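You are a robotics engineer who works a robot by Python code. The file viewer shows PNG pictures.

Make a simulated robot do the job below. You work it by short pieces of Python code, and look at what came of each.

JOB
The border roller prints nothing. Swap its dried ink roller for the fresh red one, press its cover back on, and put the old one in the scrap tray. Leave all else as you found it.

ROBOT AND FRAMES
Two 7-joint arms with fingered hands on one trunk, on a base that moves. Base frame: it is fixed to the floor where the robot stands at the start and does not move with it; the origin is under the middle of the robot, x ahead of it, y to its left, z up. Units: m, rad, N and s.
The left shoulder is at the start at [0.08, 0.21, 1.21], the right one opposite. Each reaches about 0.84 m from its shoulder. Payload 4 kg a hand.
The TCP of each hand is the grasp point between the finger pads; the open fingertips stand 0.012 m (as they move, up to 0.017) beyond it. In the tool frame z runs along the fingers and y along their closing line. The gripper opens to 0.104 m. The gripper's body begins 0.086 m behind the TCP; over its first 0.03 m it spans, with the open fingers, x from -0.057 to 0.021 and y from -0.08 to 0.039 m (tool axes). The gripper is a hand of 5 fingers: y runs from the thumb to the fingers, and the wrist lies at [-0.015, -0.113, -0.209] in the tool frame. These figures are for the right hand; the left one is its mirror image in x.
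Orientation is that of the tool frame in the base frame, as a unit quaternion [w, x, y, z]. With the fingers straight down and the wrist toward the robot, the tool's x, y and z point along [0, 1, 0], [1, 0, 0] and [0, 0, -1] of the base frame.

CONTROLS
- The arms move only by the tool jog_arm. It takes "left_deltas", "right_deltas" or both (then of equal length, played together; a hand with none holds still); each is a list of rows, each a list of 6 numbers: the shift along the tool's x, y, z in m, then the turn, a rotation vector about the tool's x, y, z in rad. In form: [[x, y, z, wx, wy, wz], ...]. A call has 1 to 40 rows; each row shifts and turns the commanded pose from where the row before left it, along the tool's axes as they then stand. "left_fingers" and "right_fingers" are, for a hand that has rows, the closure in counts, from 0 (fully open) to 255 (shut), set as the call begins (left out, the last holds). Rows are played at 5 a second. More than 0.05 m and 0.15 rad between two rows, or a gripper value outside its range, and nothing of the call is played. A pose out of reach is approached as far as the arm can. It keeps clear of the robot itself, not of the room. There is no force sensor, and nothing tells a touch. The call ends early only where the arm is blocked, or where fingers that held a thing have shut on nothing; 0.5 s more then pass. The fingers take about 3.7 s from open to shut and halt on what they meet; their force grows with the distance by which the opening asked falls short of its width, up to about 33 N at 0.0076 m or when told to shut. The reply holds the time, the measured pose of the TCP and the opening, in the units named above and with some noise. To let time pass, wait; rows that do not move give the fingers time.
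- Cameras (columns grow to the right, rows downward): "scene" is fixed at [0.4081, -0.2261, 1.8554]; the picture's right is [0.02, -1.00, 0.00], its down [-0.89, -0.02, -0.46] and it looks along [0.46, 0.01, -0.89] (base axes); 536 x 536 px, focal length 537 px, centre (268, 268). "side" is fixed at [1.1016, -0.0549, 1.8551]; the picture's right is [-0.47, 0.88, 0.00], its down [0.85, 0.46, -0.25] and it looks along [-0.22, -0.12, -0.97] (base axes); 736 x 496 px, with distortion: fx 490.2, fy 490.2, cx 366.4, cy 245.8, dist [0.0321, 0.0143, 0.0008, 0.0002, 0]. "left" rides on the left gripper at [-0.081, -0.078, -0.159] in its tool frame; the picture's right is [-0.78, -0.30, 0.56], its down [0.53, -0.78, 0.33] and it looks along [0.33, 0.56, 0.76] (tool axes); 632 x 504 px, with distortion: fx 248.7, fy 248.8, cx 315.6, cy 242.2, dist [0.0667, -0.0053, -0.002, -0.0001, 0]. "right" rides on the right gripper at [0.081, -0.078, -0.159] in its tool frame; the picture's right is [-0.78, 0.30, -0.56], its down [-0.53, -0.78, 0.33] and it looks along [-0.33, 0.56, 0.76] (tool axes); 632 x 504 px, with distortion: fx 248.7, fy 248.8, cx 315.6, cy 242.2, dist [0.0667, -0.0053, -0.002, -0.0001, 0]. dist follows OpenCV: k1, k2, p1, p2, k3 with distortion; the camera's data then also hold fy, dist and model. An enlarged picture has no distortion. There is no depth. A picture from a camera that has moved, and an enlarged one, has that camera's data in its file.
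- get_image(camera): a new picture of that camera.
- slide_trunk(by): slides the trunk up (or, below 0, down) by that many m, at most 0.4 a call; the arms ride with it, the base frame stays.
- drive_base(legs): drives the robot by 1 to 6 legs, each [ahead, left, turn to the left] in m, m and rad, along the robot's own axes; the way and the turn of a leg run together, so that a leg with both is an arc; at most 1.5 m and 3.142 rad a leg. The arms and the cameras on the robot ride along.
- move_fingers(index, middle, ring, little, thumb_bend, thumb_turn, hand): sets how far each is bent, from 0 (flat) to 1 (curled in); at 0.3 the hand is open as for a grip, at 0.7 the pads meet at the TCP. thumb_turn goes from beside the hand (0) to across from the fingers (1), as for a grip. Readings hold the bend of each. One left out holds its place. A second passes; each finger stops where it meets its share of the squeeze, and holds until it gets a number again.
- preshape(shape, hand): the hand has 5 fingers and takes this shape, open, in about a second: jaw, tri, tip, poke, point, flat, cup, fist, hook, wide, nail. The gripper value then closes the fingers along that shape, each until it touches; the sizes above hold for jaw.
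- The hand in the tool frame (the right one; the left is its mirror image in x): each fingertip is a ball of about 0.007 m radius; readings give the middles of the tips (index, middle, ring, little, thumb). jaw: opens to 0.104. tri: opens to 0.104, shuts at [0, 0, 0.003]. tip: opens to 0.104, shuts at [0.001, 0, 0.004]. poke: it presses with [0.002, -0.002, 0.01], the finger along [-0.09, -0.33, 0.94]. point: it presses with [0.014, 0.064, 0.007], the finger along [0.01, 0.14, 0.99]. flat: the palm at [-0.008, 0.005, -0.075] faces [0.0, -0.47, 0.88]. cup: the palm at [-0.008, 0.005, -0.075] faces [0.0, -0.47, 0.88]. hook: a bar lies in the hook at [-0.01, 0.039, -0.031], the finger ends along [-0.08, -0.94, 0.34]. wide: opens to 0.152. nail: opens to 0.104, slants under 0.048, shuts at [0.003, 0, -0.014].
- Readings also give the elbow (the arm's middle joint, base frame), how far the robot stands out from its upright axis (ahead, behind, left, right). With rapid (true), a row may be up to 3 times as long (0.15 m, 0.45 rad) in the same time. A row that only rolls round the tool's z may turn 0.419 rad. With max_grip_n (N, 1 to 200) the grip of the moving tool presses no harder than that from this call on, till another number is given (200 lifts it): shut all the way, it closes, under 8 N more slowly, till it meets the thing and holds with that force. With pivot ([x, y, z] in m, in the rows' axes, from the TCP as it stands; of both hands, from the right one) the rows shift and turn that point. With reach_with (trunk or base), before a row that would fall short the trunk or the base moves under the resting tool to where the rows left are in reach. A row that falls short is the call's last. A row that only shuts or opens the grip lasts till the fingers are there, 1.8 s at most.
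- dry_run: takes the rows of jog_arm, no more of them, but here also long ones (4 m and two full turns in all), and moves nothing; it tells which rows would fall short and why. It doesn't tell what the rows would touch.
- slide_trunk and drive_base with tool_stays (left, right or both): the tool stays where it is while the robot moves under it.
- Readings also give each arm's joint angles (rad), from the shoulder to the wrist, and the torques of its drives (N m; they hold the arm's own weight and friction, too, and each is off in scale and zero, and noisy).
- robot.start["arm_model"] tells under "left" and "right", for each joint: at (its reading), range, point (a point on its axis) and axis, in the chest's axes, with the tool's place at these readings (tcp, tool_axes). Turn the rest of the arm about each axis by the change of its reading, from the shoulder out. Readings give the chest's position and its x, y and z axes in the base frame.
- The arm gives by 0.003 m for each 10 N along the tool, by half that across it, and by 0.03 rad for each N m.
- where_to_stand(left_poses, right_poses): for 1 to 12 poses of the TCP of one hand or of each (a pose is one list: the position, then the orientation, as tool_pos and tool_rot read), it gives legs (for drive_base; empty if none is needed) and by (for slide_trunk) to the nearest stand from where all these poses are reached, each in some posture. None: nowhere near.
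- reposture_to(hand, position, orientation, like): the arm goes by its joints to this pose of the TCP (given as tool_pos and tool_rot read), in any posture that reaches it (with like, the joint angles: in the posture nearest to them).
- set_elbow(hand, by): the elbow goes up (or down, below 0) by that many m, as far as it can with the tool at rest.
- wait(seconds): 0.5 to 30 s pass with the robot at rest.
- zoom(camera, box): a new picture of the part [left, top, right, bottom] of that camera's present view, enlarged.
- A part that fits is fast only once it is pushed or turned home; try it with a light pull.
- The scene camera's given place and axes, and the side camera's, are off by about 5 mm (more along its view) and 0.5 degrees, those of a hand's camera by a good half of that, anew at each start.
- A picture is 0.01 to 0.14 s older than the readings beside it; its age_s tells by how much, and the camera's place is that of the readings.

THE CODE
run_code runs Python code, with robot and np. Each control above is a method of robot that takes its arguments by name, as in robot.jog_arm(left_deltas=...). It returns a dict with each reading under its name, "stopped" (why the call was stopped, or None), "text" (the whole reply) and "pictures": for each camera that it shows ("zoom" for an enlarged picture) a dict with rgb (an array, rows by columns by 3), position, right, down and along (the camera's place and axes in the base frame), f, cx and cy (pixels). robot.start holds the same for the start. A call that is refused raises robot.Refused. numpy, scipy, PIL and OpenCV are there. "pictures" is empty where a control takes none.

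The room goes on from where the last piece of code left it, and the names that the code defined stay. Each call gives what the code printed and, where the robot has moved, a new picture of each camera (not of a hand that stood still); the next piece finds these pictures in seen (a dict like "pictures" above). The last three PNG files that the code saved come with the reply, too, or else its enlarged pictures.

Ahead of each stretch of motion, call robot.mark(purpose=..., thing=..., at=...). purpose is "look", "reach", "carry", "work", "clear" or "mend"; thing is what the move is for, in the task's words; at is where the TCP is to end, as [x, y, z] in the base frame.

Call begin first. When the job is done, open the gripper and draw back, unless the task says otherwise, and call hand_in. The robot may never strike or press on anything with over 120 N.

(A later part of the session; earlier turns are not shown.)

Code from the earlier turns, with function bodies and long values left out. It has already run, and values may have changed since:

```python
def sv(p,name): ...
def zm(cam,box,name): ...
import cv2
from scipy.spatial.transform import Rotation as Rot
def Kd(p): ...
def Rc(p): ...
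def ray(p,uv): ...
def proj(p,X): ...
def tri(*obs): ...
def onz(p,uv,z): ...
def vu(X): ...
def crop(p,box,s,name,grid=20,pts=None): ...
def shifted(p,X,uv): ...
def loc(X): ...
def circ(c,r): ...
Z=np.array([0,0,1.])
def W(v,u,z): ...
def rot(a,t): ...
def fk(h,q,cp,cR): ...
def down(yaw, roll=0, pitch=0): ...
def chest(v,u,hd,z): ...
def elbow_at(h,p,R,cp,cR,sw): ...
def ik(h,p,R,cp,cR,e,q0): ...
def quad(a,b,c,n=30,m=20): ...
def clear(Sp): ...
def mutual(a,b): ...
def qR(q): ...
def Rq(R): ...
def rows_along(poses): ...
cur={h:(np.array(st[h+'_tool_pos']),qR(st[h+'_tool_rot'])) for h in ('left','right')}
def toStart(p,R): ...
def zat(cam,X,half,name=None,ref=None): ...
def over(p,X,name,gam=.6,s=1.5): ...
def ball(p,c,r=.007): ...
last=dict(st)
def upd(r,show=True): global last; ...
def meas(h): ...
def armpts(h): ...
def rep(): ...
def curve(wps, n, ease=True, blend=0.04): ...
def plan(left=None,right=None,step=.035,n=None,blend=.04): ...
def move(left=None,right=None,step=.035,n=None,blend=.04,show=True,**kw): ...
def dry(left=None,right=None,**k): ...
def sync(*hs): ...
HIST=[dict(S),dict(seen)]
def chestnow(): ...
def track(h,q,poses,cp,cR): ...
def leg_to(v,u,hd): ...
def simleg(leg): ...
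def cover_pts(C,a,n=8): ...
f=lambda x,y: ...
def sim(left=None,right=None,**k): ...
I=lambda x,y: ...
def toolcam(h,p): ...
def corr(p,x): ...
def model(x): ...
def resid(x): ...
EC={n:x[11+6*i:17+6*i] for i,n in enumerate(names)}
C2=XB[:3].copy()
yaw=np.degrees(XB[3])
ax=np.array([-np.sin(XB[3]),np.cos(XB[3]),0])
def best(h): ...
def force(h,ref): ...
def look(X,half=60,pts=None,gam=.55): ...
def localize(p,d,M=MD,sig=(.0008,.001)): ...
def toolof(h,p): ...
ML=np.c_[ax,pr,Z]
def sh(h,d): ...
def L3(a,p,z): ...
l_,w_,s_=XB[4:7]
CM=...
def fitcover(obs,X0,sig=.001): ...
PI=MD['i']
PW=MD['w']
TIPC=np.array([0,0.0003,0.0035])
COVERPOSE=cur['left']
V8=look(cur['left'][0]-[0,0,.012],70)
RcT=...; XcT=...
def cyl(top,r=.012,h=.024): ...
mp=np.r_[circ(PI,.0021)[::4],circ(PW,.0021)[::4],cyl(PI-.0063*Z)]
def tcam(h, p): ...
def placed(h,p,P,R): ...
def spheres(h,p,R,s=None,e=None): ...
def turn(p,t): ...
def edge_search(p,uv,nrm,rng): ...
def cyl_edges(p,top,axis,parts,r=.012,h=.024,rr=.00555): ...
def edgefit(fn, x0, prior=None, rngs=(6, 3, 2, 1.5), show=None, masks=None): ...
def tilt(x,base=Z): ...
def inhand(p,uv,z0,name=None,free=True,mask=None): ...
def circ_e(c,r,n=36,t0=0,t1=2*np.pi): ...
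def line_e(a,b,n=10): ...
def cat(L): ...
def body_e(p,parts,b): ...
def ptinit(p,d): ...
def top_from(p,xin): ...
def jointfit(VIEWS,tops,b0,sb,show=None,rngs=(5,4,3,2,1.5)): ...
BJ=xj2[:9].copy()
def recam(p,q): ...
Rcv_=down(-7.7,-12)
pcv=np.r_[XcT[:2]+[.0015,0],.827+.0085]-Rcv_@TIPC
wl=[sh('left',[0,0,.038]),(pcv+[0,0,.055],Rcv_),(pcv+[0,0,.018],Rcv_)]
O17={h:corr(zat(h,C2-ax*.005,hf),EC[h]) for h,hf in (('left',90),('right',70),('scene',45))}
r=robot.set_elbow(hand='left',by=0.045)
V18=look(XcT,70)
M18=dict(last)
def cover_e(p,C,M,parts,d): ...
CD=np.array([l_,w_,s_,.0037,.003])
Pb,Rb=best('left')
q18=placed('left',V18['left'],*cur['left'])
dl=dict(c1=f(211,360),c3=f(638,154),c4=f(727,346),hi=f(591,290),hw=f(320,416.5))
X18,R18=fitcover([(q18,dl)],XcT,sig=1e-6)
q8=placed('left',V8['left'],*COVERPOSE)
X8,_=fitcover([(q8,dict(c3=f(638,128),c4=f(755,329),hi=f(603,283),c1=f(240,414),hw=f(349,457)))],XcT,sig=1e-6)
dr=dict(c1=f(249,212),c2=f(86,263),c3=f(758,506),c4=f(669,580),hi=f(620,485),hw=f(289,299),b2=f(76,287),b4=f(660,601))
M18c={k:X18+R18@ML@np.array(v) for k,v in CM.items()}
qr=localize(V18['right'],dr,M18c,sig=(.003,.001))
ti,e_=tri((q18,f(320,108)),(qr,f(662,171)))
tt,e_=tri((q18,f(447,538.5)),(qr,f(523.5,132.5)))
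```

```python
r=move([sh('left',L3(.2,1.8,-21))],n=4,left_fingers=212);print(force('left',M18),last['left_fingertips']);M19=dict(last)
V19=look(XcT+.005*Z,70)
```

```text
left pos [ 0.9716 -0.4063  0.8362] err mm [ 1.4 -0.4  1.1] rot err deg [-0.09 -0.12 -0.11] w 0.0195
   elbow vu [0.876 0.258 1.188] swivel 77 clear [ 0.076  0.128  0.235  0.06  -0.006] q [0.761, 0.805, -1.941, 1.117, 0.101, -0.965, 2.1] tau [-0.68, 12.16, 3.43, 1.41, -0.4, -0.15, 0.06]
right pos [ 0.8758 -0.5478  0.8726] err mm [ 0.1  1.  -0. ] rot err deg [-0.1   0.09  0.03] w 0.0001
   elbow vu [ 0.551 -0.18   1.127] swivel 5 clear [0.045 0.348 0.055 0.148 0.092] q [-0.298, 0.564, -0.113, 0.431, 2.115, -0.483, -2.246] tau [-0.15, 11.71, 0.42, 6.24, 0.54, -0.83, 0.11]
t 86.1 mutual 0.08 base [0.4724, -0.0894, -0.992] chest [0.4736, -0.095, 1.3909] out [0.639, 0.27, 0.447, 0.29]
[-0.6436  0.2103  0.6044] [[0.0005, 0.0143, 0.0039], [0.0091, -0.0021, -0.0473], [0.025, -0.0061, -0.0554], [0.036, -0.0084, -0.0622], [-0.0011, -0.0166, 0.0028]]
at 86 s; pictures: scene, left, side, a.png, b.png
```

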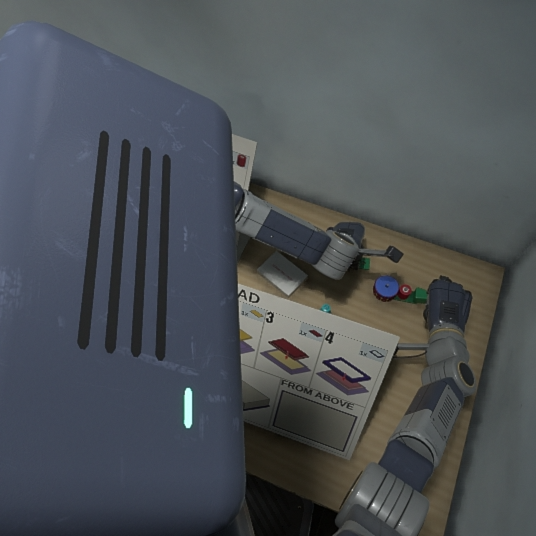

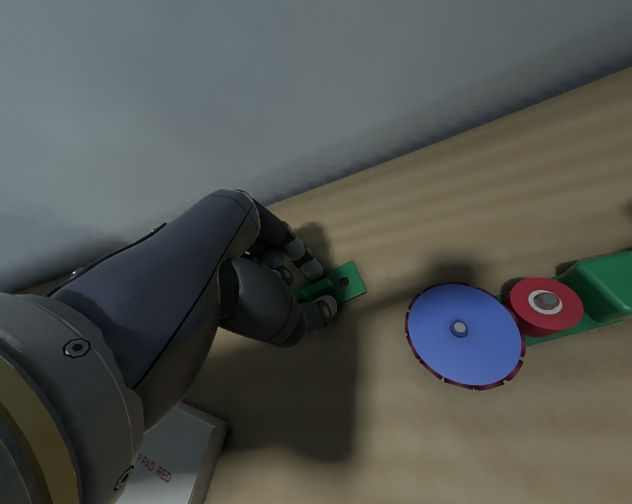

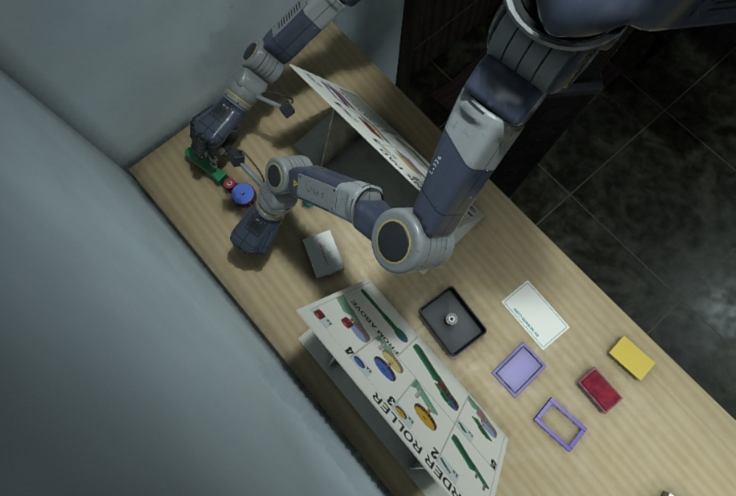

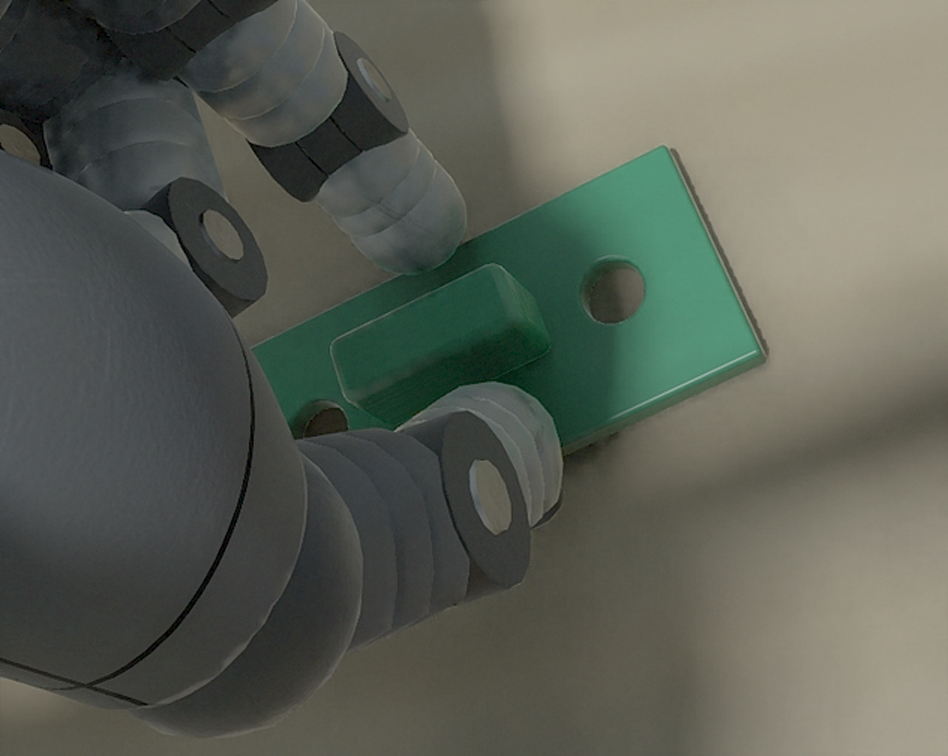

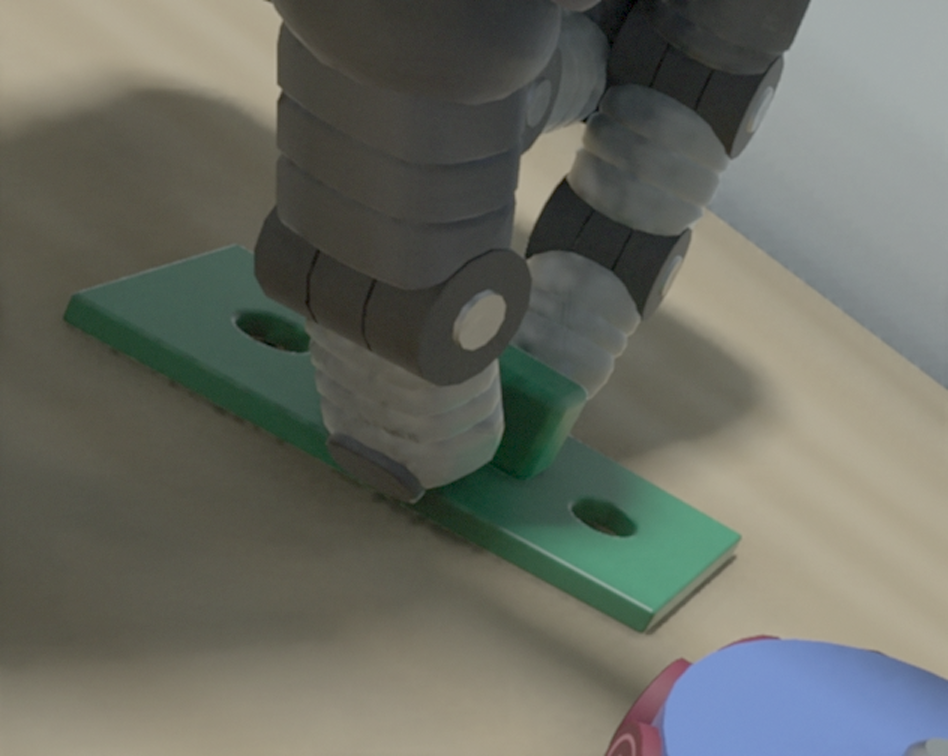

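```python
q19=localize(placed('left',V19['left'],*cur['left']),dict(c3=f(664,145),c4=f(758,351),hi=f(613.5,289)),M18c,sig=(.001,.0005))
qr19=localize(recam(V19['right'],qr),dict(c1=f(235,244),c2=f(74,293),c3=f(742,538),c4=f(652,612),hi=f(604,517)),M18c,sig=(.001,.0005))
for n,a,b in (('nail',(548,521),(422,497)),('thumb rivet',(490,496),(480,320)),('index rivet',(373,79),(672,273))):
    X,e_=tri((q19,f(*a)),(qr19,f(*b)));print(n,(R18@ML).T@(X-X18)*1e3,e_)
print((R18@ML).T@(toolof('left',q19)[0]-X18)*1e3)
```

```text
loc [ 0.3 -0.2 -0.5  0.   0.  -0. ] [ 0.3 -0.3  0.6 -0.3 -1.   0.6]
loc [-0.1  0.3 -0.5 -0.  -0.  -0.1] [ 0.5  1.4 -0.9 -0.9 -0.7 -0.5  1.4 -0.5 -0.3  0.7]
nail [ -5.8581 -22.3402   3.7902] [0.0017 0.0017]
thumb rivet [ -5.7991 -26.4316  28.4563] [0.0001 0.0001]
index rivet [-6.8389 25.3495 22.9695] [0.0001 0.0001]
[-0.4029  1.6886  9.8096]
at 86 s; pictures: none, as the robot has not moved
```

```python
r=move([cur['left']],n=1,left_fingers=255,max_grip_n=7,show=False);print(last['left_gripper_width'],last['left_fingertips'],last['left_bend'])
V20=look(XcT+.005*Z,70);over(V20['left'],None,'c.png')
if .002<last['left_gripper_width']<.0095:
    robot.mark(purpose='carry',thing='cover, onto the pins of the border roller',at=(C2+[0,0,.01]).tolist())
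    Rcc=down(yaw,-12);tgt=np.array([.8952,-.4828,.866])
    wl=[sh('left',[0,0,.05]),(tgt+[.02,.02,.032],Rcc),(tgt+[0,0,.02],Rcc)];sim(wl,step=.016,blend=.012)
    r=move(wl,step=.016,blend=.012);print(last['left_fingertips']);M21=dict(last)
    V21=look(C2+.008*Z,75)
```

```text
0.0092 [[-0.0004, 0.0121, 0.0043], [0.0091, -0.0031, -0.0522], [0.0252, -0.0074, -0.0596], [0.0358, -0.0084, -0.0656], [-0.0003, -0.0138, 0.0024]] [0.65, 0.96, 0.98, 0.99, 0.66, 1.0]
left n 13 clear [ 0.041  0.128  0.141  0.062 -0.007] sw 73 q [ 0.45  0.86 -1.77  1.15  0.21 -1.16  2.07] margin [1.06 1.28 0.63 1.07 2.65 0.84 0.91]
right n 13 clear [0.046 0.348 0.054 0.148 0.092] sw 5 q [-0.3   0.58 -0.11  0.41  2.12 -0.49 -2.25] margin [1.57 1.59 2.46 0.37 0.74 1.51 0.75]
mutual [0.08  0.082 0.088 0.097 0.107 0.11  0.103 0.097 0.088 0.074 0.061 0.052 0.046 0.044]
left pos [ 0.8954 -0.4831  0.8862] err mm [ 0.2 -0.3  0.2] rot err deg [ 0.13 -0.02 -0.3 ] w 0.0093
   elbow vu [0.89  0.191 1.201] swivel 73 clear [0.041 0.15  0.141 0.103 0.044] q [0.464, 0.869, -1.785, 1.175, 0.215, -1.173, 2.084] tau [-0.21, 12.98, 3.24, 2.11, -0.48, -0.07, 0.0]
right pos [ 0.8755 -0.5479  0.8725] err mm [-0.2  0.9 -0.1] rot err deg [-0.1   0.09  0.03] w 0.0001
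   elbow vu [ 0.55  -0.183  1.122] swivel 7 clear [0.046 0.348 0.055 0.149 0.092] q [-0.295, 0.559, -0.12, 0.445, 2.108, -0.478, -2.232] tau [-0.1, 11.83, 0.41, 5.66, 0.6, -0.83, 0.06]
t 90.5 mutual 0.043 base [0.4724, -0.0894, -0.992] chest [0.475, -0.0956, 1.3891] out [0.639, 0.27, 0.4, 0.29]
[[-0.0004, 0.0121, 0.0043], [0.0078, -0.002, -0.0592], [0.0247, -0.004, -0.0666], [0.0367, -0.0042, -0.0708], [-0.0003, -0.0138, 0.0024]]
at 90 s; pictures: scene, left, side, c.png, a.png, b.png
```

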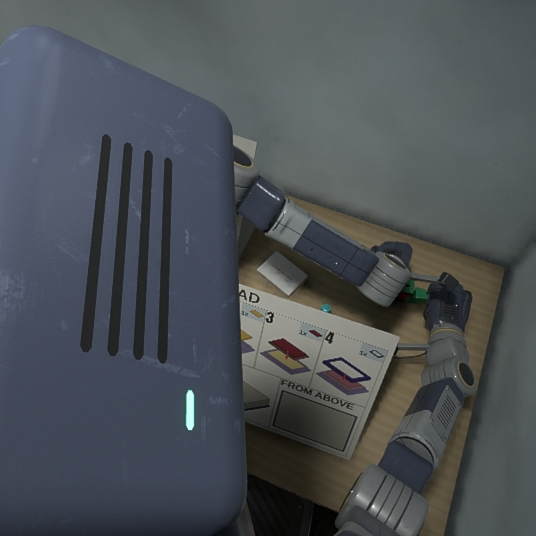

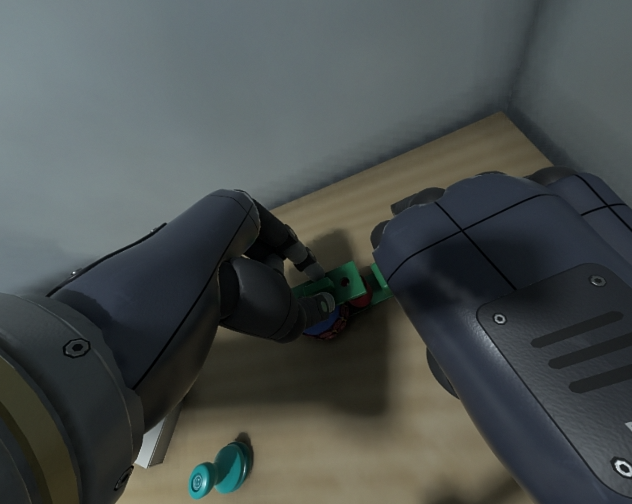

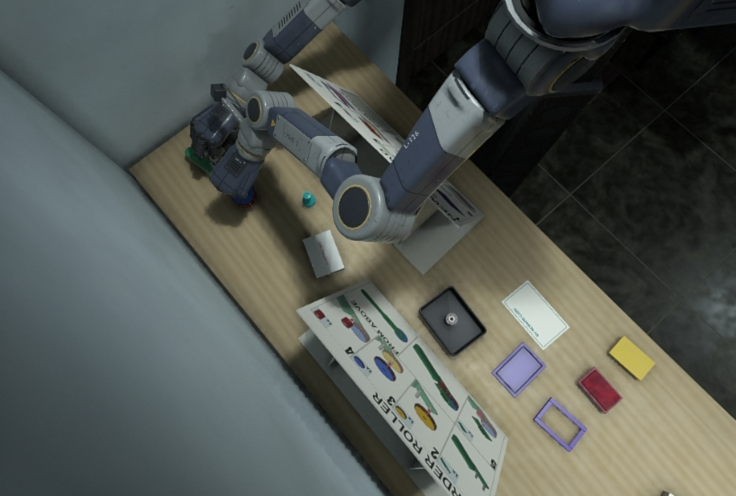

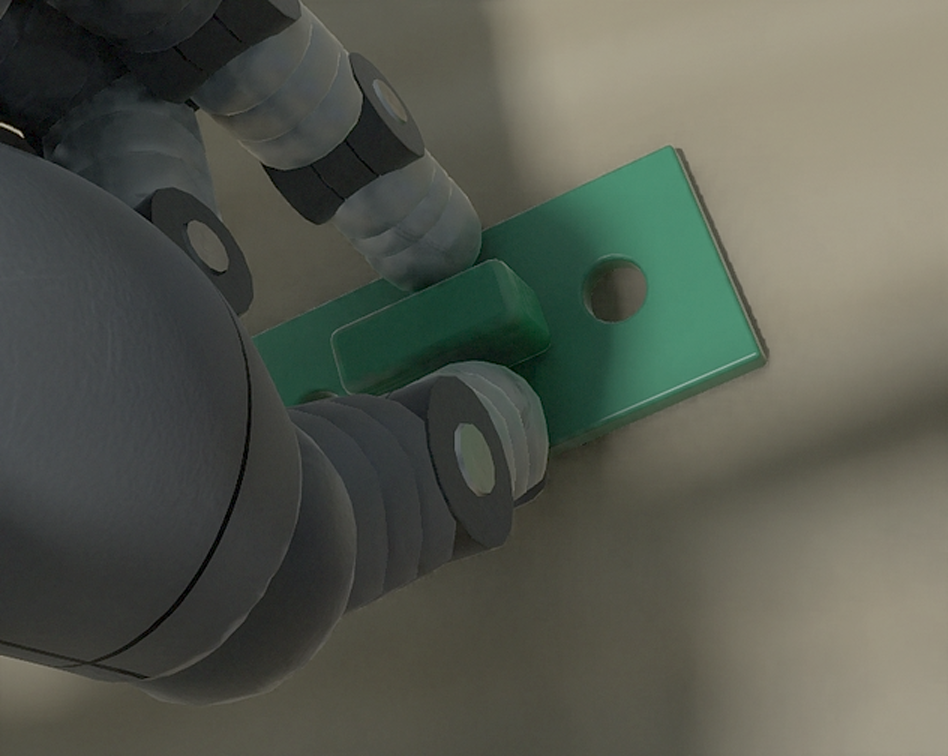

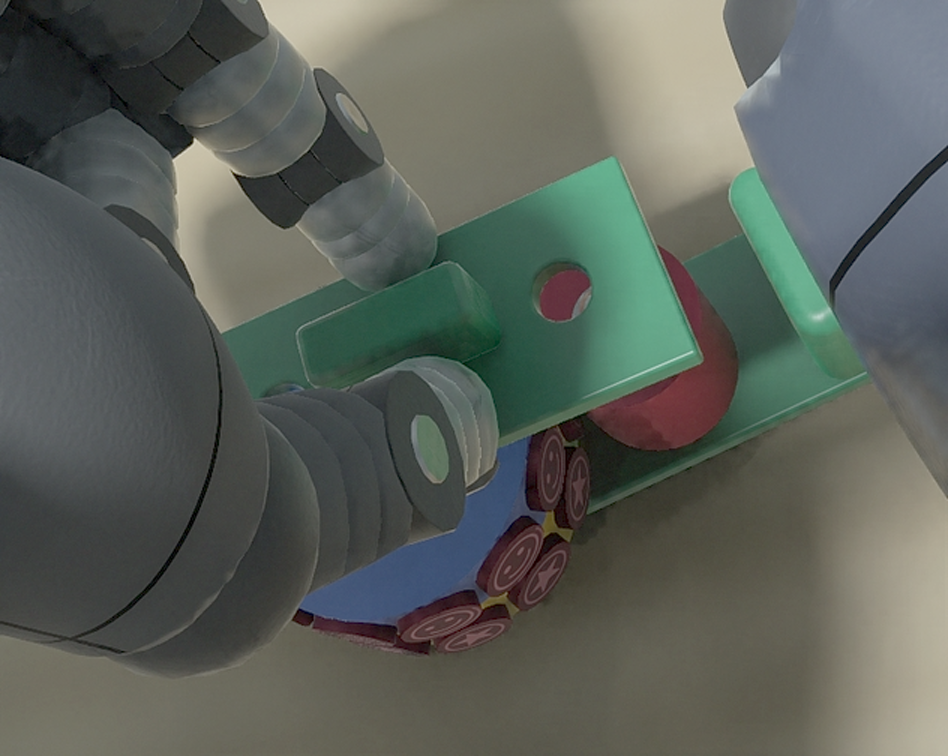

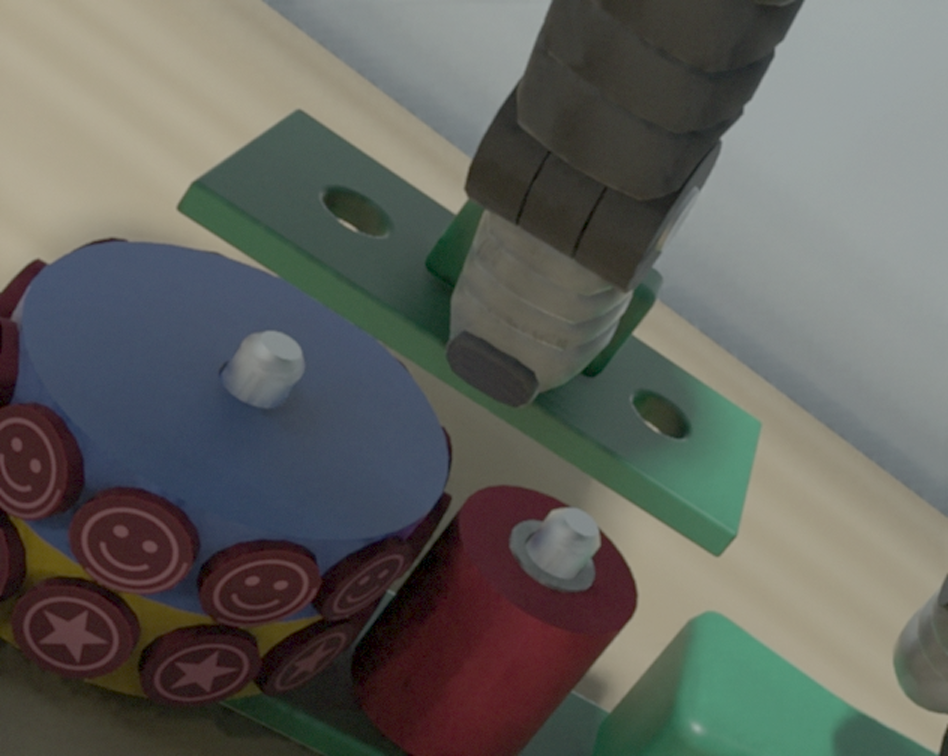

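```python
def spin(p,t):
    R=rot(Z,t);q=dict(p);q['position']=C2+R@(p['position']-C2)
    for k in ('right','down','along'): q[k]=R@p[k]
    return q
REDTOP=PI+L3(.2,.1,-6.64)
def coverfit(VW,C,Rr_,show=None,freed=False,rngs=(5,4,3,2,1.5)):
    nv=len(VW)
    def fn(x):
        o=[];M=Rot.from_rotvec(x[3:6]).as_matrix()@ML
        for k,(p,bp,cy,cv_,mk) in enumerate(VW):
            q=corr(spin(p,x[6]),x[14+6*k:20+6*k]);L=[]
            if bp: L.append(body_e(q,bp,BJ))
            if cy: L.append(cyl_edges(q,REDTOP+np.r_[x[12:14],0],Z,cy,*BJ[6:9]))
            if cv_ is not None:
                # drop body points hidden by the cover
                X,T=cat(L);key=('vis',k)
                if key not in cache:
                    hull=cv2.convexHull(proj(q,x[:3]+np.array(list(CM.values()))*[1.04,1.1,1]@M.T).astype(np.float32))
                    cache[key]=np.array([cv2.pointPolygonTest(hull,(float(a),float(b)),False)<0 for a,b in proj(q,X)])
                L=[(X[cache[key]],T[cache[key]]),cover_e(q,x[:3],M,cv_,x[7:12])]
            o.append((q,*cat(L)))
        return o
    cache={}
    x0=np.r_[C,Rot.from_matrix(Rr_).as_rotvec(),0,CD,0,0,np.zeros(6*nv)]
    pri=lambda x:np.r_[x[6]/.01,(x[7:12]-CD)/(3e-4 if freed else 1e-5),x[12:14]/2e-4,x[14:]/np.tile([.0012]*3+[.001]*3,nv)]
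    x,sd_,m=edgefit(fn,x0,pri,rngs=rngs,show=show,masks=[v[4] for v in VW])
    print('cover rel seat (a,p,z)',(ML.T@(x[:3]-C2)*1e3).round(2),'rot about a,p,z',np.degrees(ML.T@x[3:6]).round(2),'spin',np.degrees(x[6]).round(2),'dims',(x[7:14]*1e3).round(2),'sd',(sd_[:7]*1e3).round(2),m)
    return x,[o[0] for o in fn(x)]
s17=corr(HIST[-1]['left'],EC['left'])
over(O17['left'],mp,'c.png')
qr21=ptinit(V21['right'],dict(w=f(281,346),i=f(580,522)))
ql21=placed('left',V21['left'],cur['left'][0]+L3(0,-1.5,.5),best('left')[1])
X21,R21=fitcover([(ql21,dict(c3=f(614,156),c4=f(696,350),hi=f(562,292))),(qr21,dict(c1=f(299,109),c2=f(193,183),c3=f(762,424),c4=f(735,535),hi=f(661,414),hw=f(357,211)))],C2+.02*Z,sig=[.002,1e-5])
print(ML.T@(X21-C2)*1e3)
mp2=np.r_[cyl(REDTOP,BJ[6],BJ[7]),circ(PW-BJ[3]*Z,BJ[2]),body_e(ql21,'e',BJ)[0]]
over(ql21,np.r_[mp2,cover_pts(X21,R21@ML)],'a.png');over(qr21,np.r_[mp2,cover_pts(X21,R21@ML)],'b.png')
```

```text
loc [-0.2 -1.2 -1.6  0.  -0.   0. ] [-0.1 -1.   0.1  0.9]
cover [ 0.8917 -0.481   0.8769] rot about (a,p,z) deg [ 0.68  0.4  -1.96] cam shifts [-0.7  0.8 -1.7 -0.   0.   0. ] res [-0.3  0.4 -0.8  0.2 -0.1  0.1  1.3 -0.4 -1.2 -0.   0.   0.   0.2 -0.3  0.4 -0.6 -0.4 -1.1  0.7 -0.1 -0.5  0.8 -0.6  1.2]
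[ 1.0779 -2.4319 20.7433]
at 90 s; pictures: c.png, a.png, b.png
```

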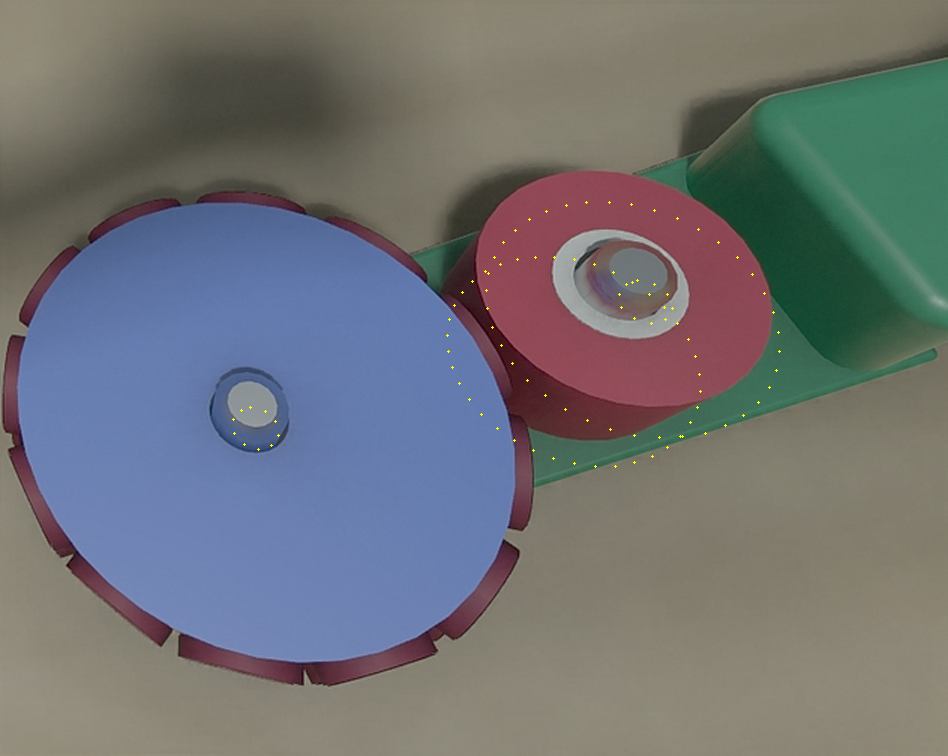

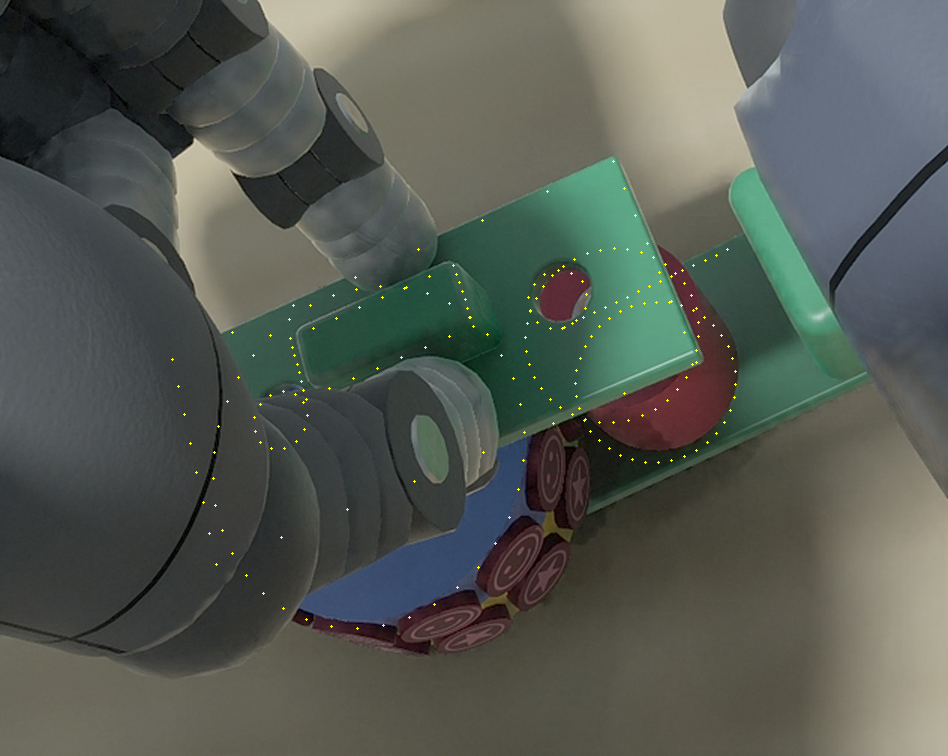

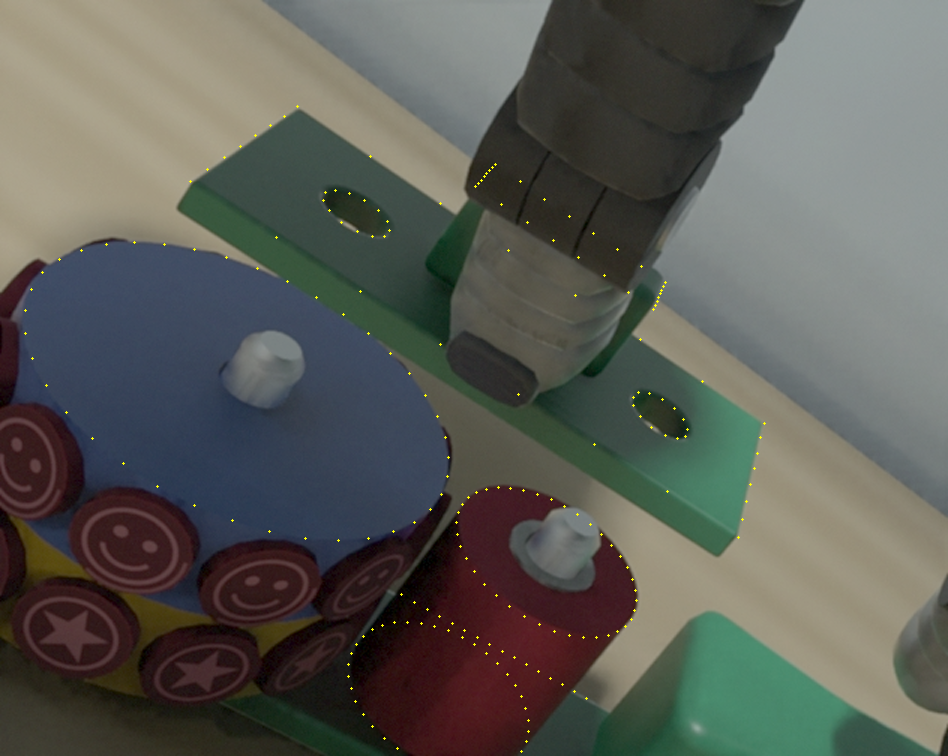

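```python
ql=dict(ql21);ql['position']=ql21['position']+L3(-.3,-1.3,0)
o17l=ptinit(O17['left'],dict(w=f(252.5,404),i=f(638,270.5)));o17r=ptinit(O17['right'],dict(w=f(268,265),i=f(589,454)))
mL=[[(0,150),(120,225),(215,320),(255,395),(340,385),(420,350),(480,365),(505,420),(500,485),(465,530),(320,595),(260,660),(0,756)],[(295,215),(385,155),(445,235),(440,275),(375,300),(335,280)],[(720,0),(730,110),(725,200),(800,340),(840,380),(948,500),(948,0)]]
mR=[[(545,0),(460,185),(420,265),(440,360),(500,412),(545,408),(605,380),(668,280),(725,145),(810,0)]]
VW21=[(ql,'we','bs','hb',mL),(qr21,'WIw','tbs','hb',mR),(o17l,'WIw','trb',None,None),(o17r,'WIw','tbs',None,None)]
x21,CAM21=coverfit(VW21,X21+L3(0,0,-.1),R21,show=['a.png','b.png','c.png',None],freed=True)
```

```text
loc [ 0.   2.6 -0.7  0.   0.   0.1] [-0.7 -2.1  0.7  2.2]
loc [-0.1 -1.3 -1.3  0.  -0.   0. ] [ 0.  -0.9 -0.   0.9]
cover rel seat (a,p,z) [ 1.05 -2.63 21.02] rot about a,p,z [ 1.64  0.53 -2.7 ] spin -0.98 dims [31.61 13.74 19.27  3.88  4.04  0.16 -0.24] sd [0.08 0.03 0.05 1.38 2.61 1.92 1.09] 0.5053153924399204
at 90 s; pictures: a.png, b.png, c.png
```

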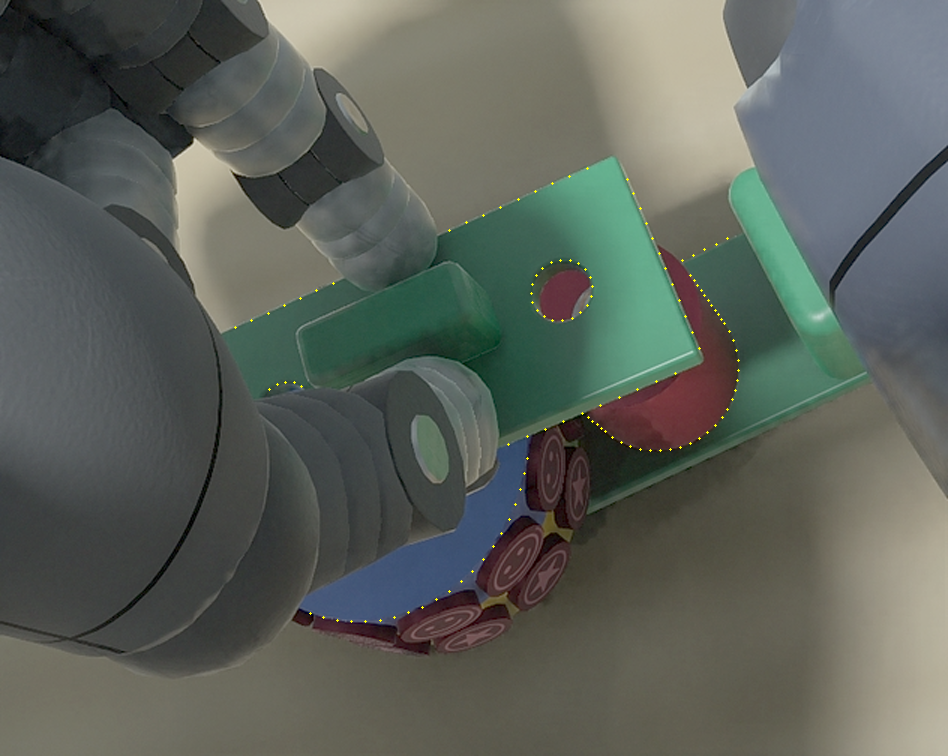

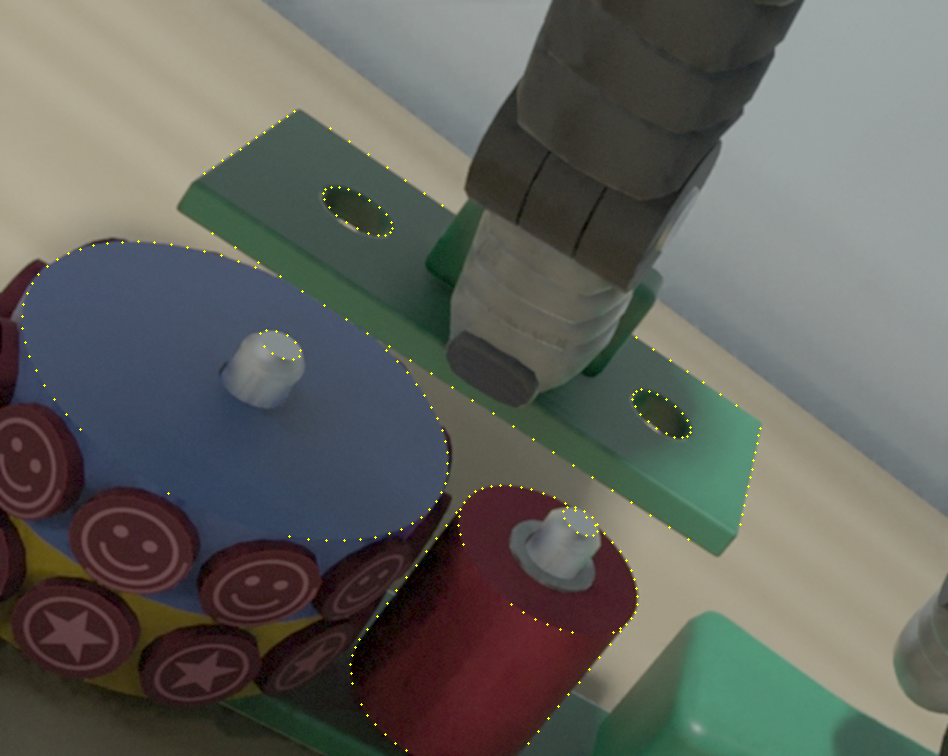

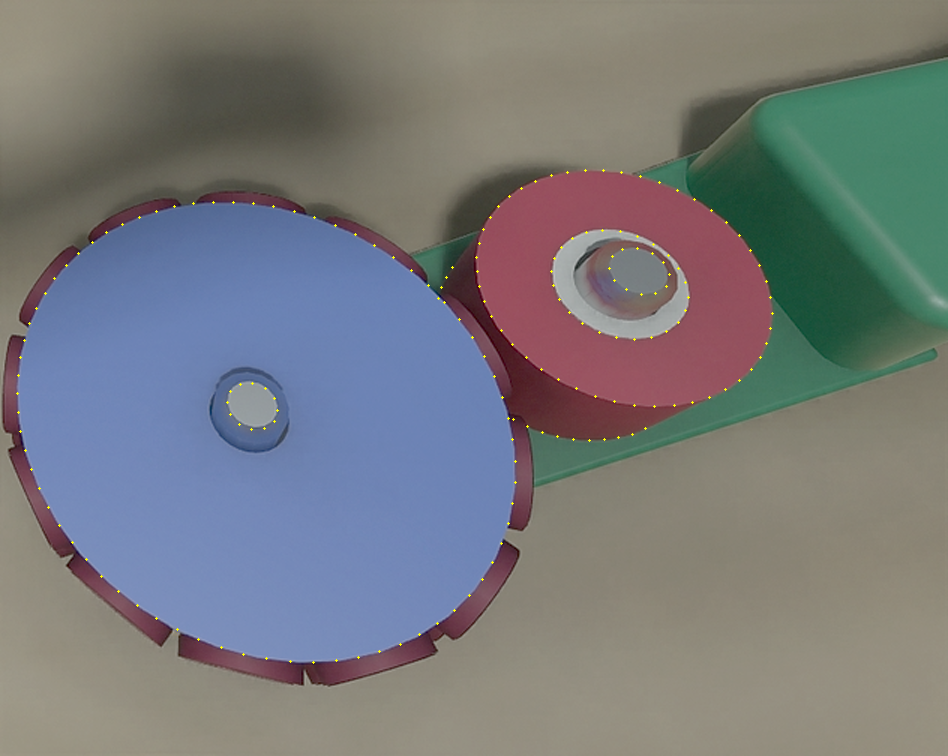

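```python
CD=x21[7:12].copy()
for k in ('b1','b2','b3','b4'): CM[k][2]=-CD[4]
def cover_to(x,cam,goal,gain=1):
    Rf=Rot.from_rotvec(-x[3:6]*gain).as_matrix();Pt,Rt=toolof('left',cam)
    Pn=goal+Rf@(Pt-x[:3]);Bk=rot(Z,-SPIN)
    return (cur['left'][0]+Bk@(Pn-Pt),Bk@Rf@Bk.T@cur['left'][1]),(Pn,Rf@Rt)
SPIN=x21[6];goal=C2+L3(0,0,7.2)
w,pn=cover_to(x21,CAM21[0],goal)
r=move([w],n=4);M22=dict(last)
V22=look(C2+.004*Z,75)
def shiftmask(mk,p0,p1,dx=0,dy=0): return [[(x+1.5*(p1['cx']-p0['cx'])+dx,y+1.5*(p1['cy']-p0['cy'])+dy) for x,y in poly] for poly in mk]
ql=placed('left',V22['left'],*pn);qr=recam(V22['right'],CAM21[1])
over(ql,np.r_[mp2,cover_pts(goal,ML)],'a.png');over(qr,np.r_[mp2,cover_pts(goal,ML)],'b.png')
```

```text
left pos [ 0.8968 -0.4835  0.872 ] err mm [-0.6  0.6 -0.2] rot err deg [0.25 0.03 0.01] w 0.0093
   elbow vu [0.887 0.18  1.191] swivel 73 clear [0.037 0.148 0.138 0.103 0.029] q [0.422, 0.834, -1.775, 1.108, 0.161, -1.171, 2.149] tau [-0.52, 13.11, 3.48, 1.69, -0.47, -0.01, -0.01]
right pos [ 0.8756 -0.548   0.8726] err mm [-0.1  0.8 -0. ] rot err deg [-0.1   0.09  0.03] w 0.0001
   elbow vu [ 0.55  -0.183  1.122] swivel 7 clear [0.046 0.348 0.055 0.148 0.092] q [-0.295, 0.559, -0.12, 0.445, 2.108, -0.478, -2.232] tau [0.04, 11.41, 0.5, 5.97, 0.55, -0.83, 0.1]
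t 91.6 mutual 0.04 base [0.4724, -0.0894, -0.992] chest [0.475, -0.0956, 1.3891] out [0.64, 0.27, 0.388, 0.29]
at 92 s; pictures: scene, left, side, a.png, b.png
```

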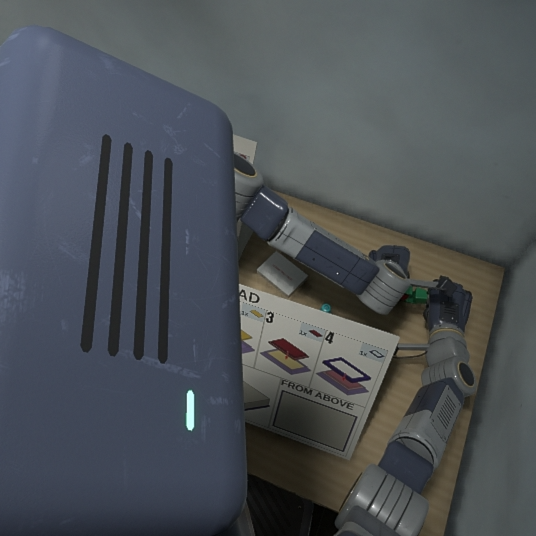

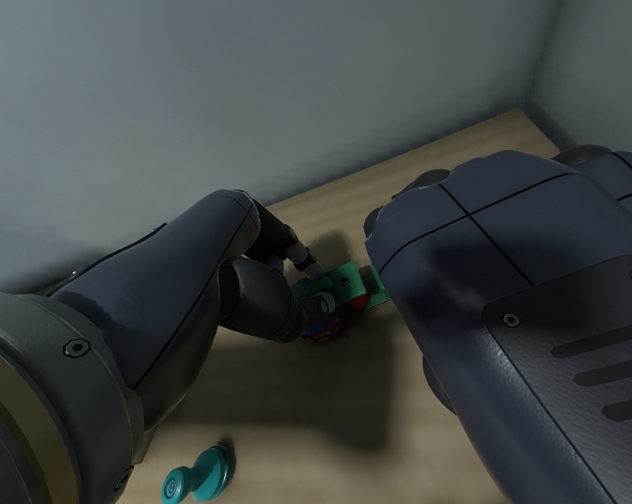

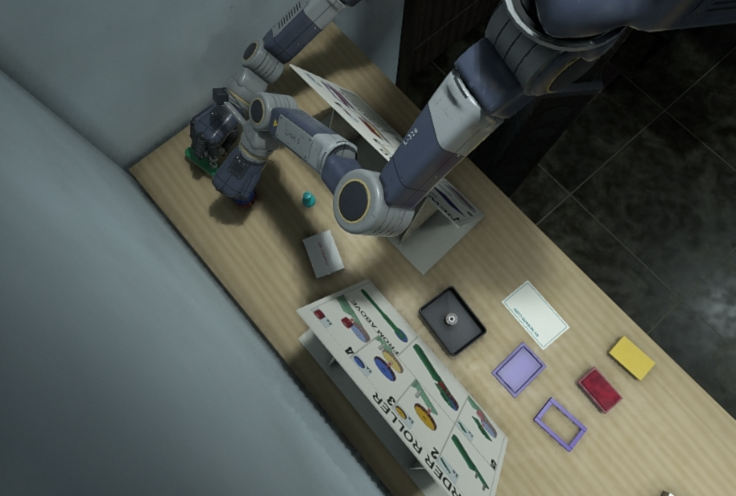

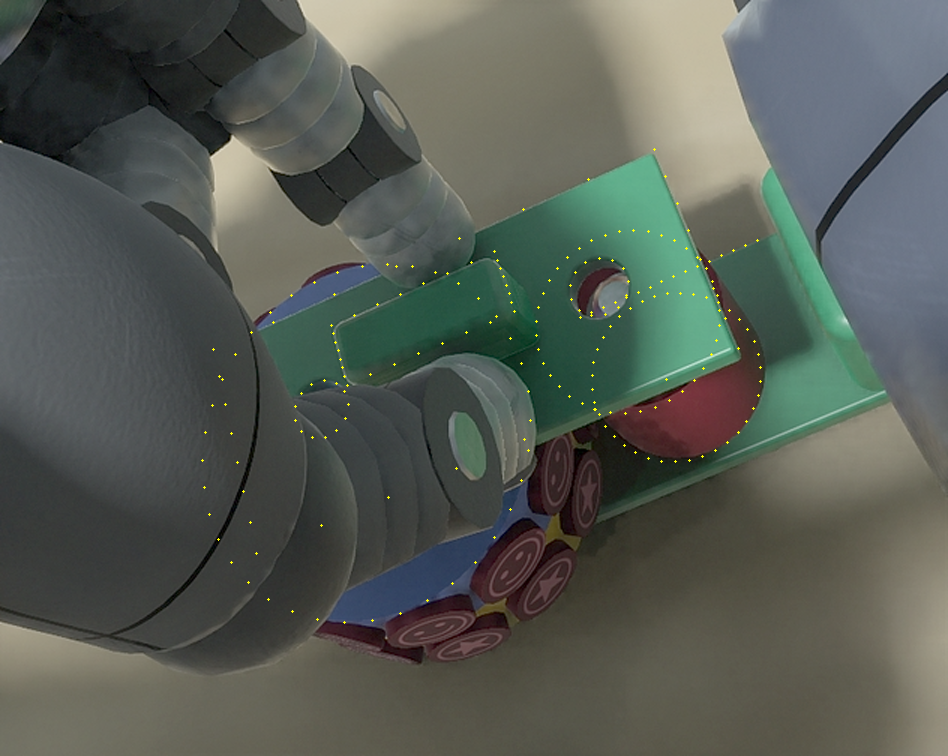

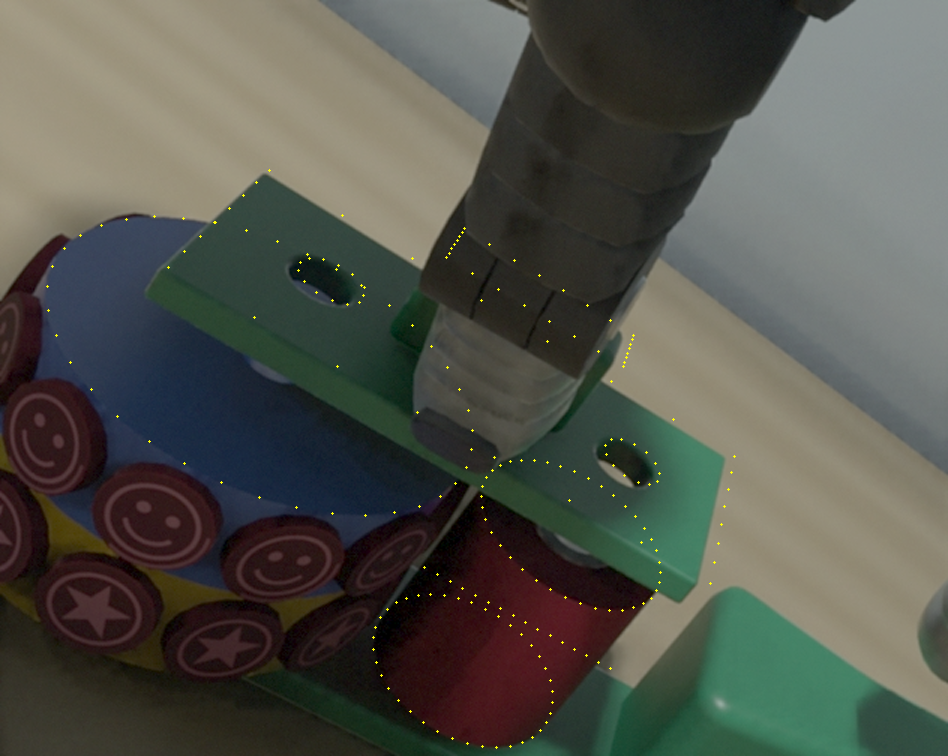

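```python
mL2=shiftmask(mL[:2],V21['left'],V22['left'])+[[(720,0),(720,50),(755,190),(830,350),(870,395),(948,500),(948,0)]]
mR2=[[(525,0),(420,250),(385,325),(405,430),(470,478),(510,468),(565,432),(630,340),(675,230),(850,0)]]
ql['position']=ql['position']+L3(.6,0,-.2)
x22,CAM22=coverfit([(ql,'we','bs','hb',mL2),(qr,'w','tbs','hb',mR2),(CAM21[2],'WIw','trb',None,None),(CAM21[3],'WIw','tbs',None,None)],goal+L3(.7,0,-.2),np.eye(3),show=['a.png','b.png',None,None])
```

```text
cover rel seat (a,p,z) [0.57 0.05 6.66] rot about a,p,z [-0.33  0.32  0.08] spin -0.01 dims [31.61 13.74 19.27  3.88  4.04  0.15 -0.24] sd [0.06 0.03 0.05 1.53 1.93 1.92 1.1 ] 0.5004904478956489
at 92 s; pictures: a.png, b.png
```

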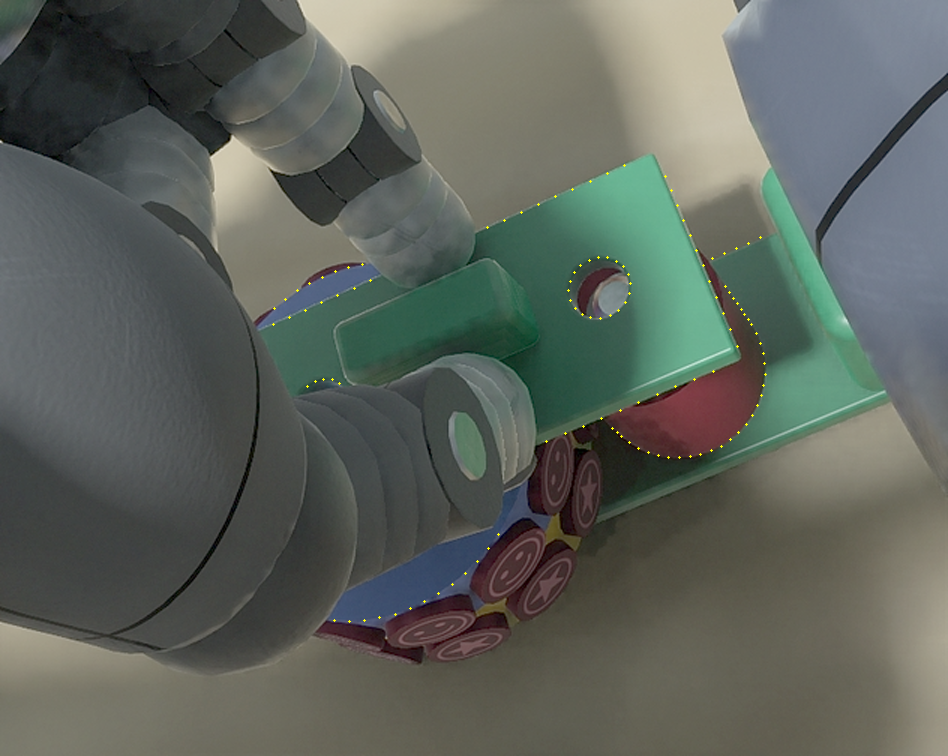

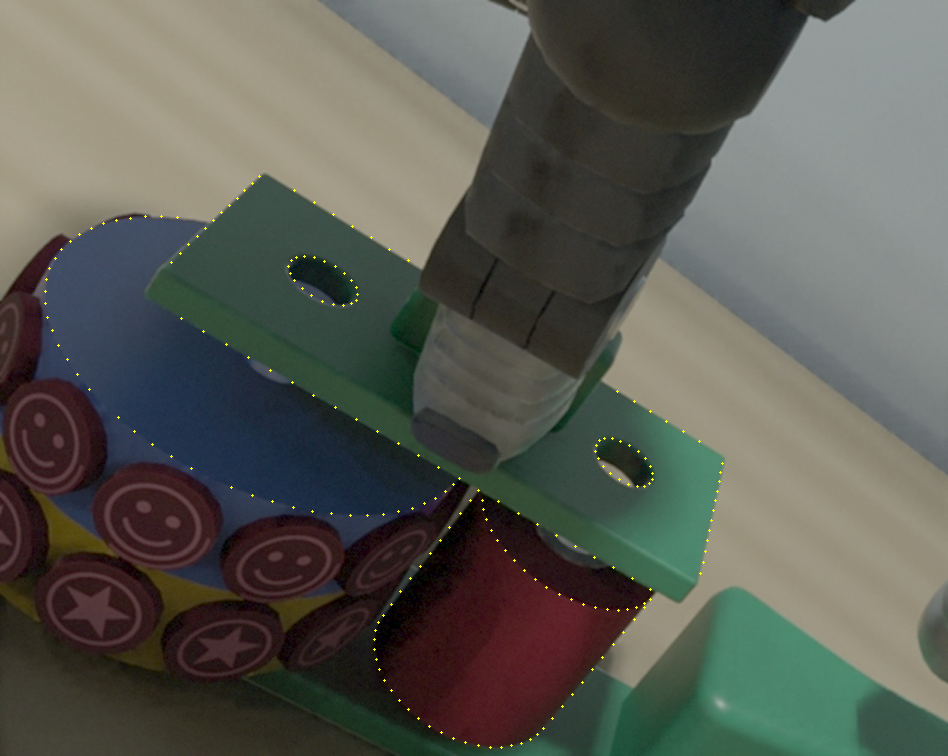

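```python
robot.mark(purpose='work',thing='press the cover home on the border roller',at=(cur['left'][0]+[0,0,-.008]).tolist())
r=move([sh('left',L3(-.55,-.05,-1.5)),sh('left',L3(-.55,-.05,-8.2))],n=5,blend=.0005)
print(force('left',M22),last['left_fingertips'])
V23=look(C2+.004*Z,75)
qr=recam(V23['right'],CAM22[1]);over(qr,np.r_[mp2,cover_e(qr,C2,ML,'hb',CD)[0]],'b.png')
```

```text
left pos [ 0.8974 -0.4845  0.8675] err mm [0.2 0.1 3.5] rot err deg [ 0.08 -0.12  0.11] w 0.0098
   elbow vu [0.885 0.181 1.19 ] swivel 73 clear [0.039 0.149 0.138 0.102 0.025] q [0.41, 0.826, -1.772, 1.079, 0.154, -1.152, 2.154] tau [-0.69, 10.74, 2.75, 0.8, -0.24, -0.07, -0.06]
right pos [ 0.8754 -0.5478  0.8727] err mm [-0.3  1.   0.1] rot err deg [-0.1   0.09  0.03] w 0.0001
   elbow vu [ 0.55  -0.183  1.122] swivel 7 clear [0.046 0.348 0.055 0.149 0.092] q [-0.297, 0.56, -0.12, 0.443, 2.108, -0.478, -2.232] tau [-0.45, 12.25, 0.46, 5.64, 0.61, -0.87, 0.1]
t 92.8 mutual 0.039 base [0.4724, -0.0894, -0.992] chest [0.4747, -0.0953, 1.3892] out [0.639, 0.27, 0.385, 0.29]
[-0.6739  0.1479  4.1239] [[-0.0004, 0.0121, 0.0043], [0.0078, -0.002, -0.0592], [0.0247, -0.004, -0.0666], [0.0367, -0.0042, -0.0708], [-0.0006, -0.0127, 0.0029]]
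at 93 s; pictures: scene, left, side, a.png, b.png
```

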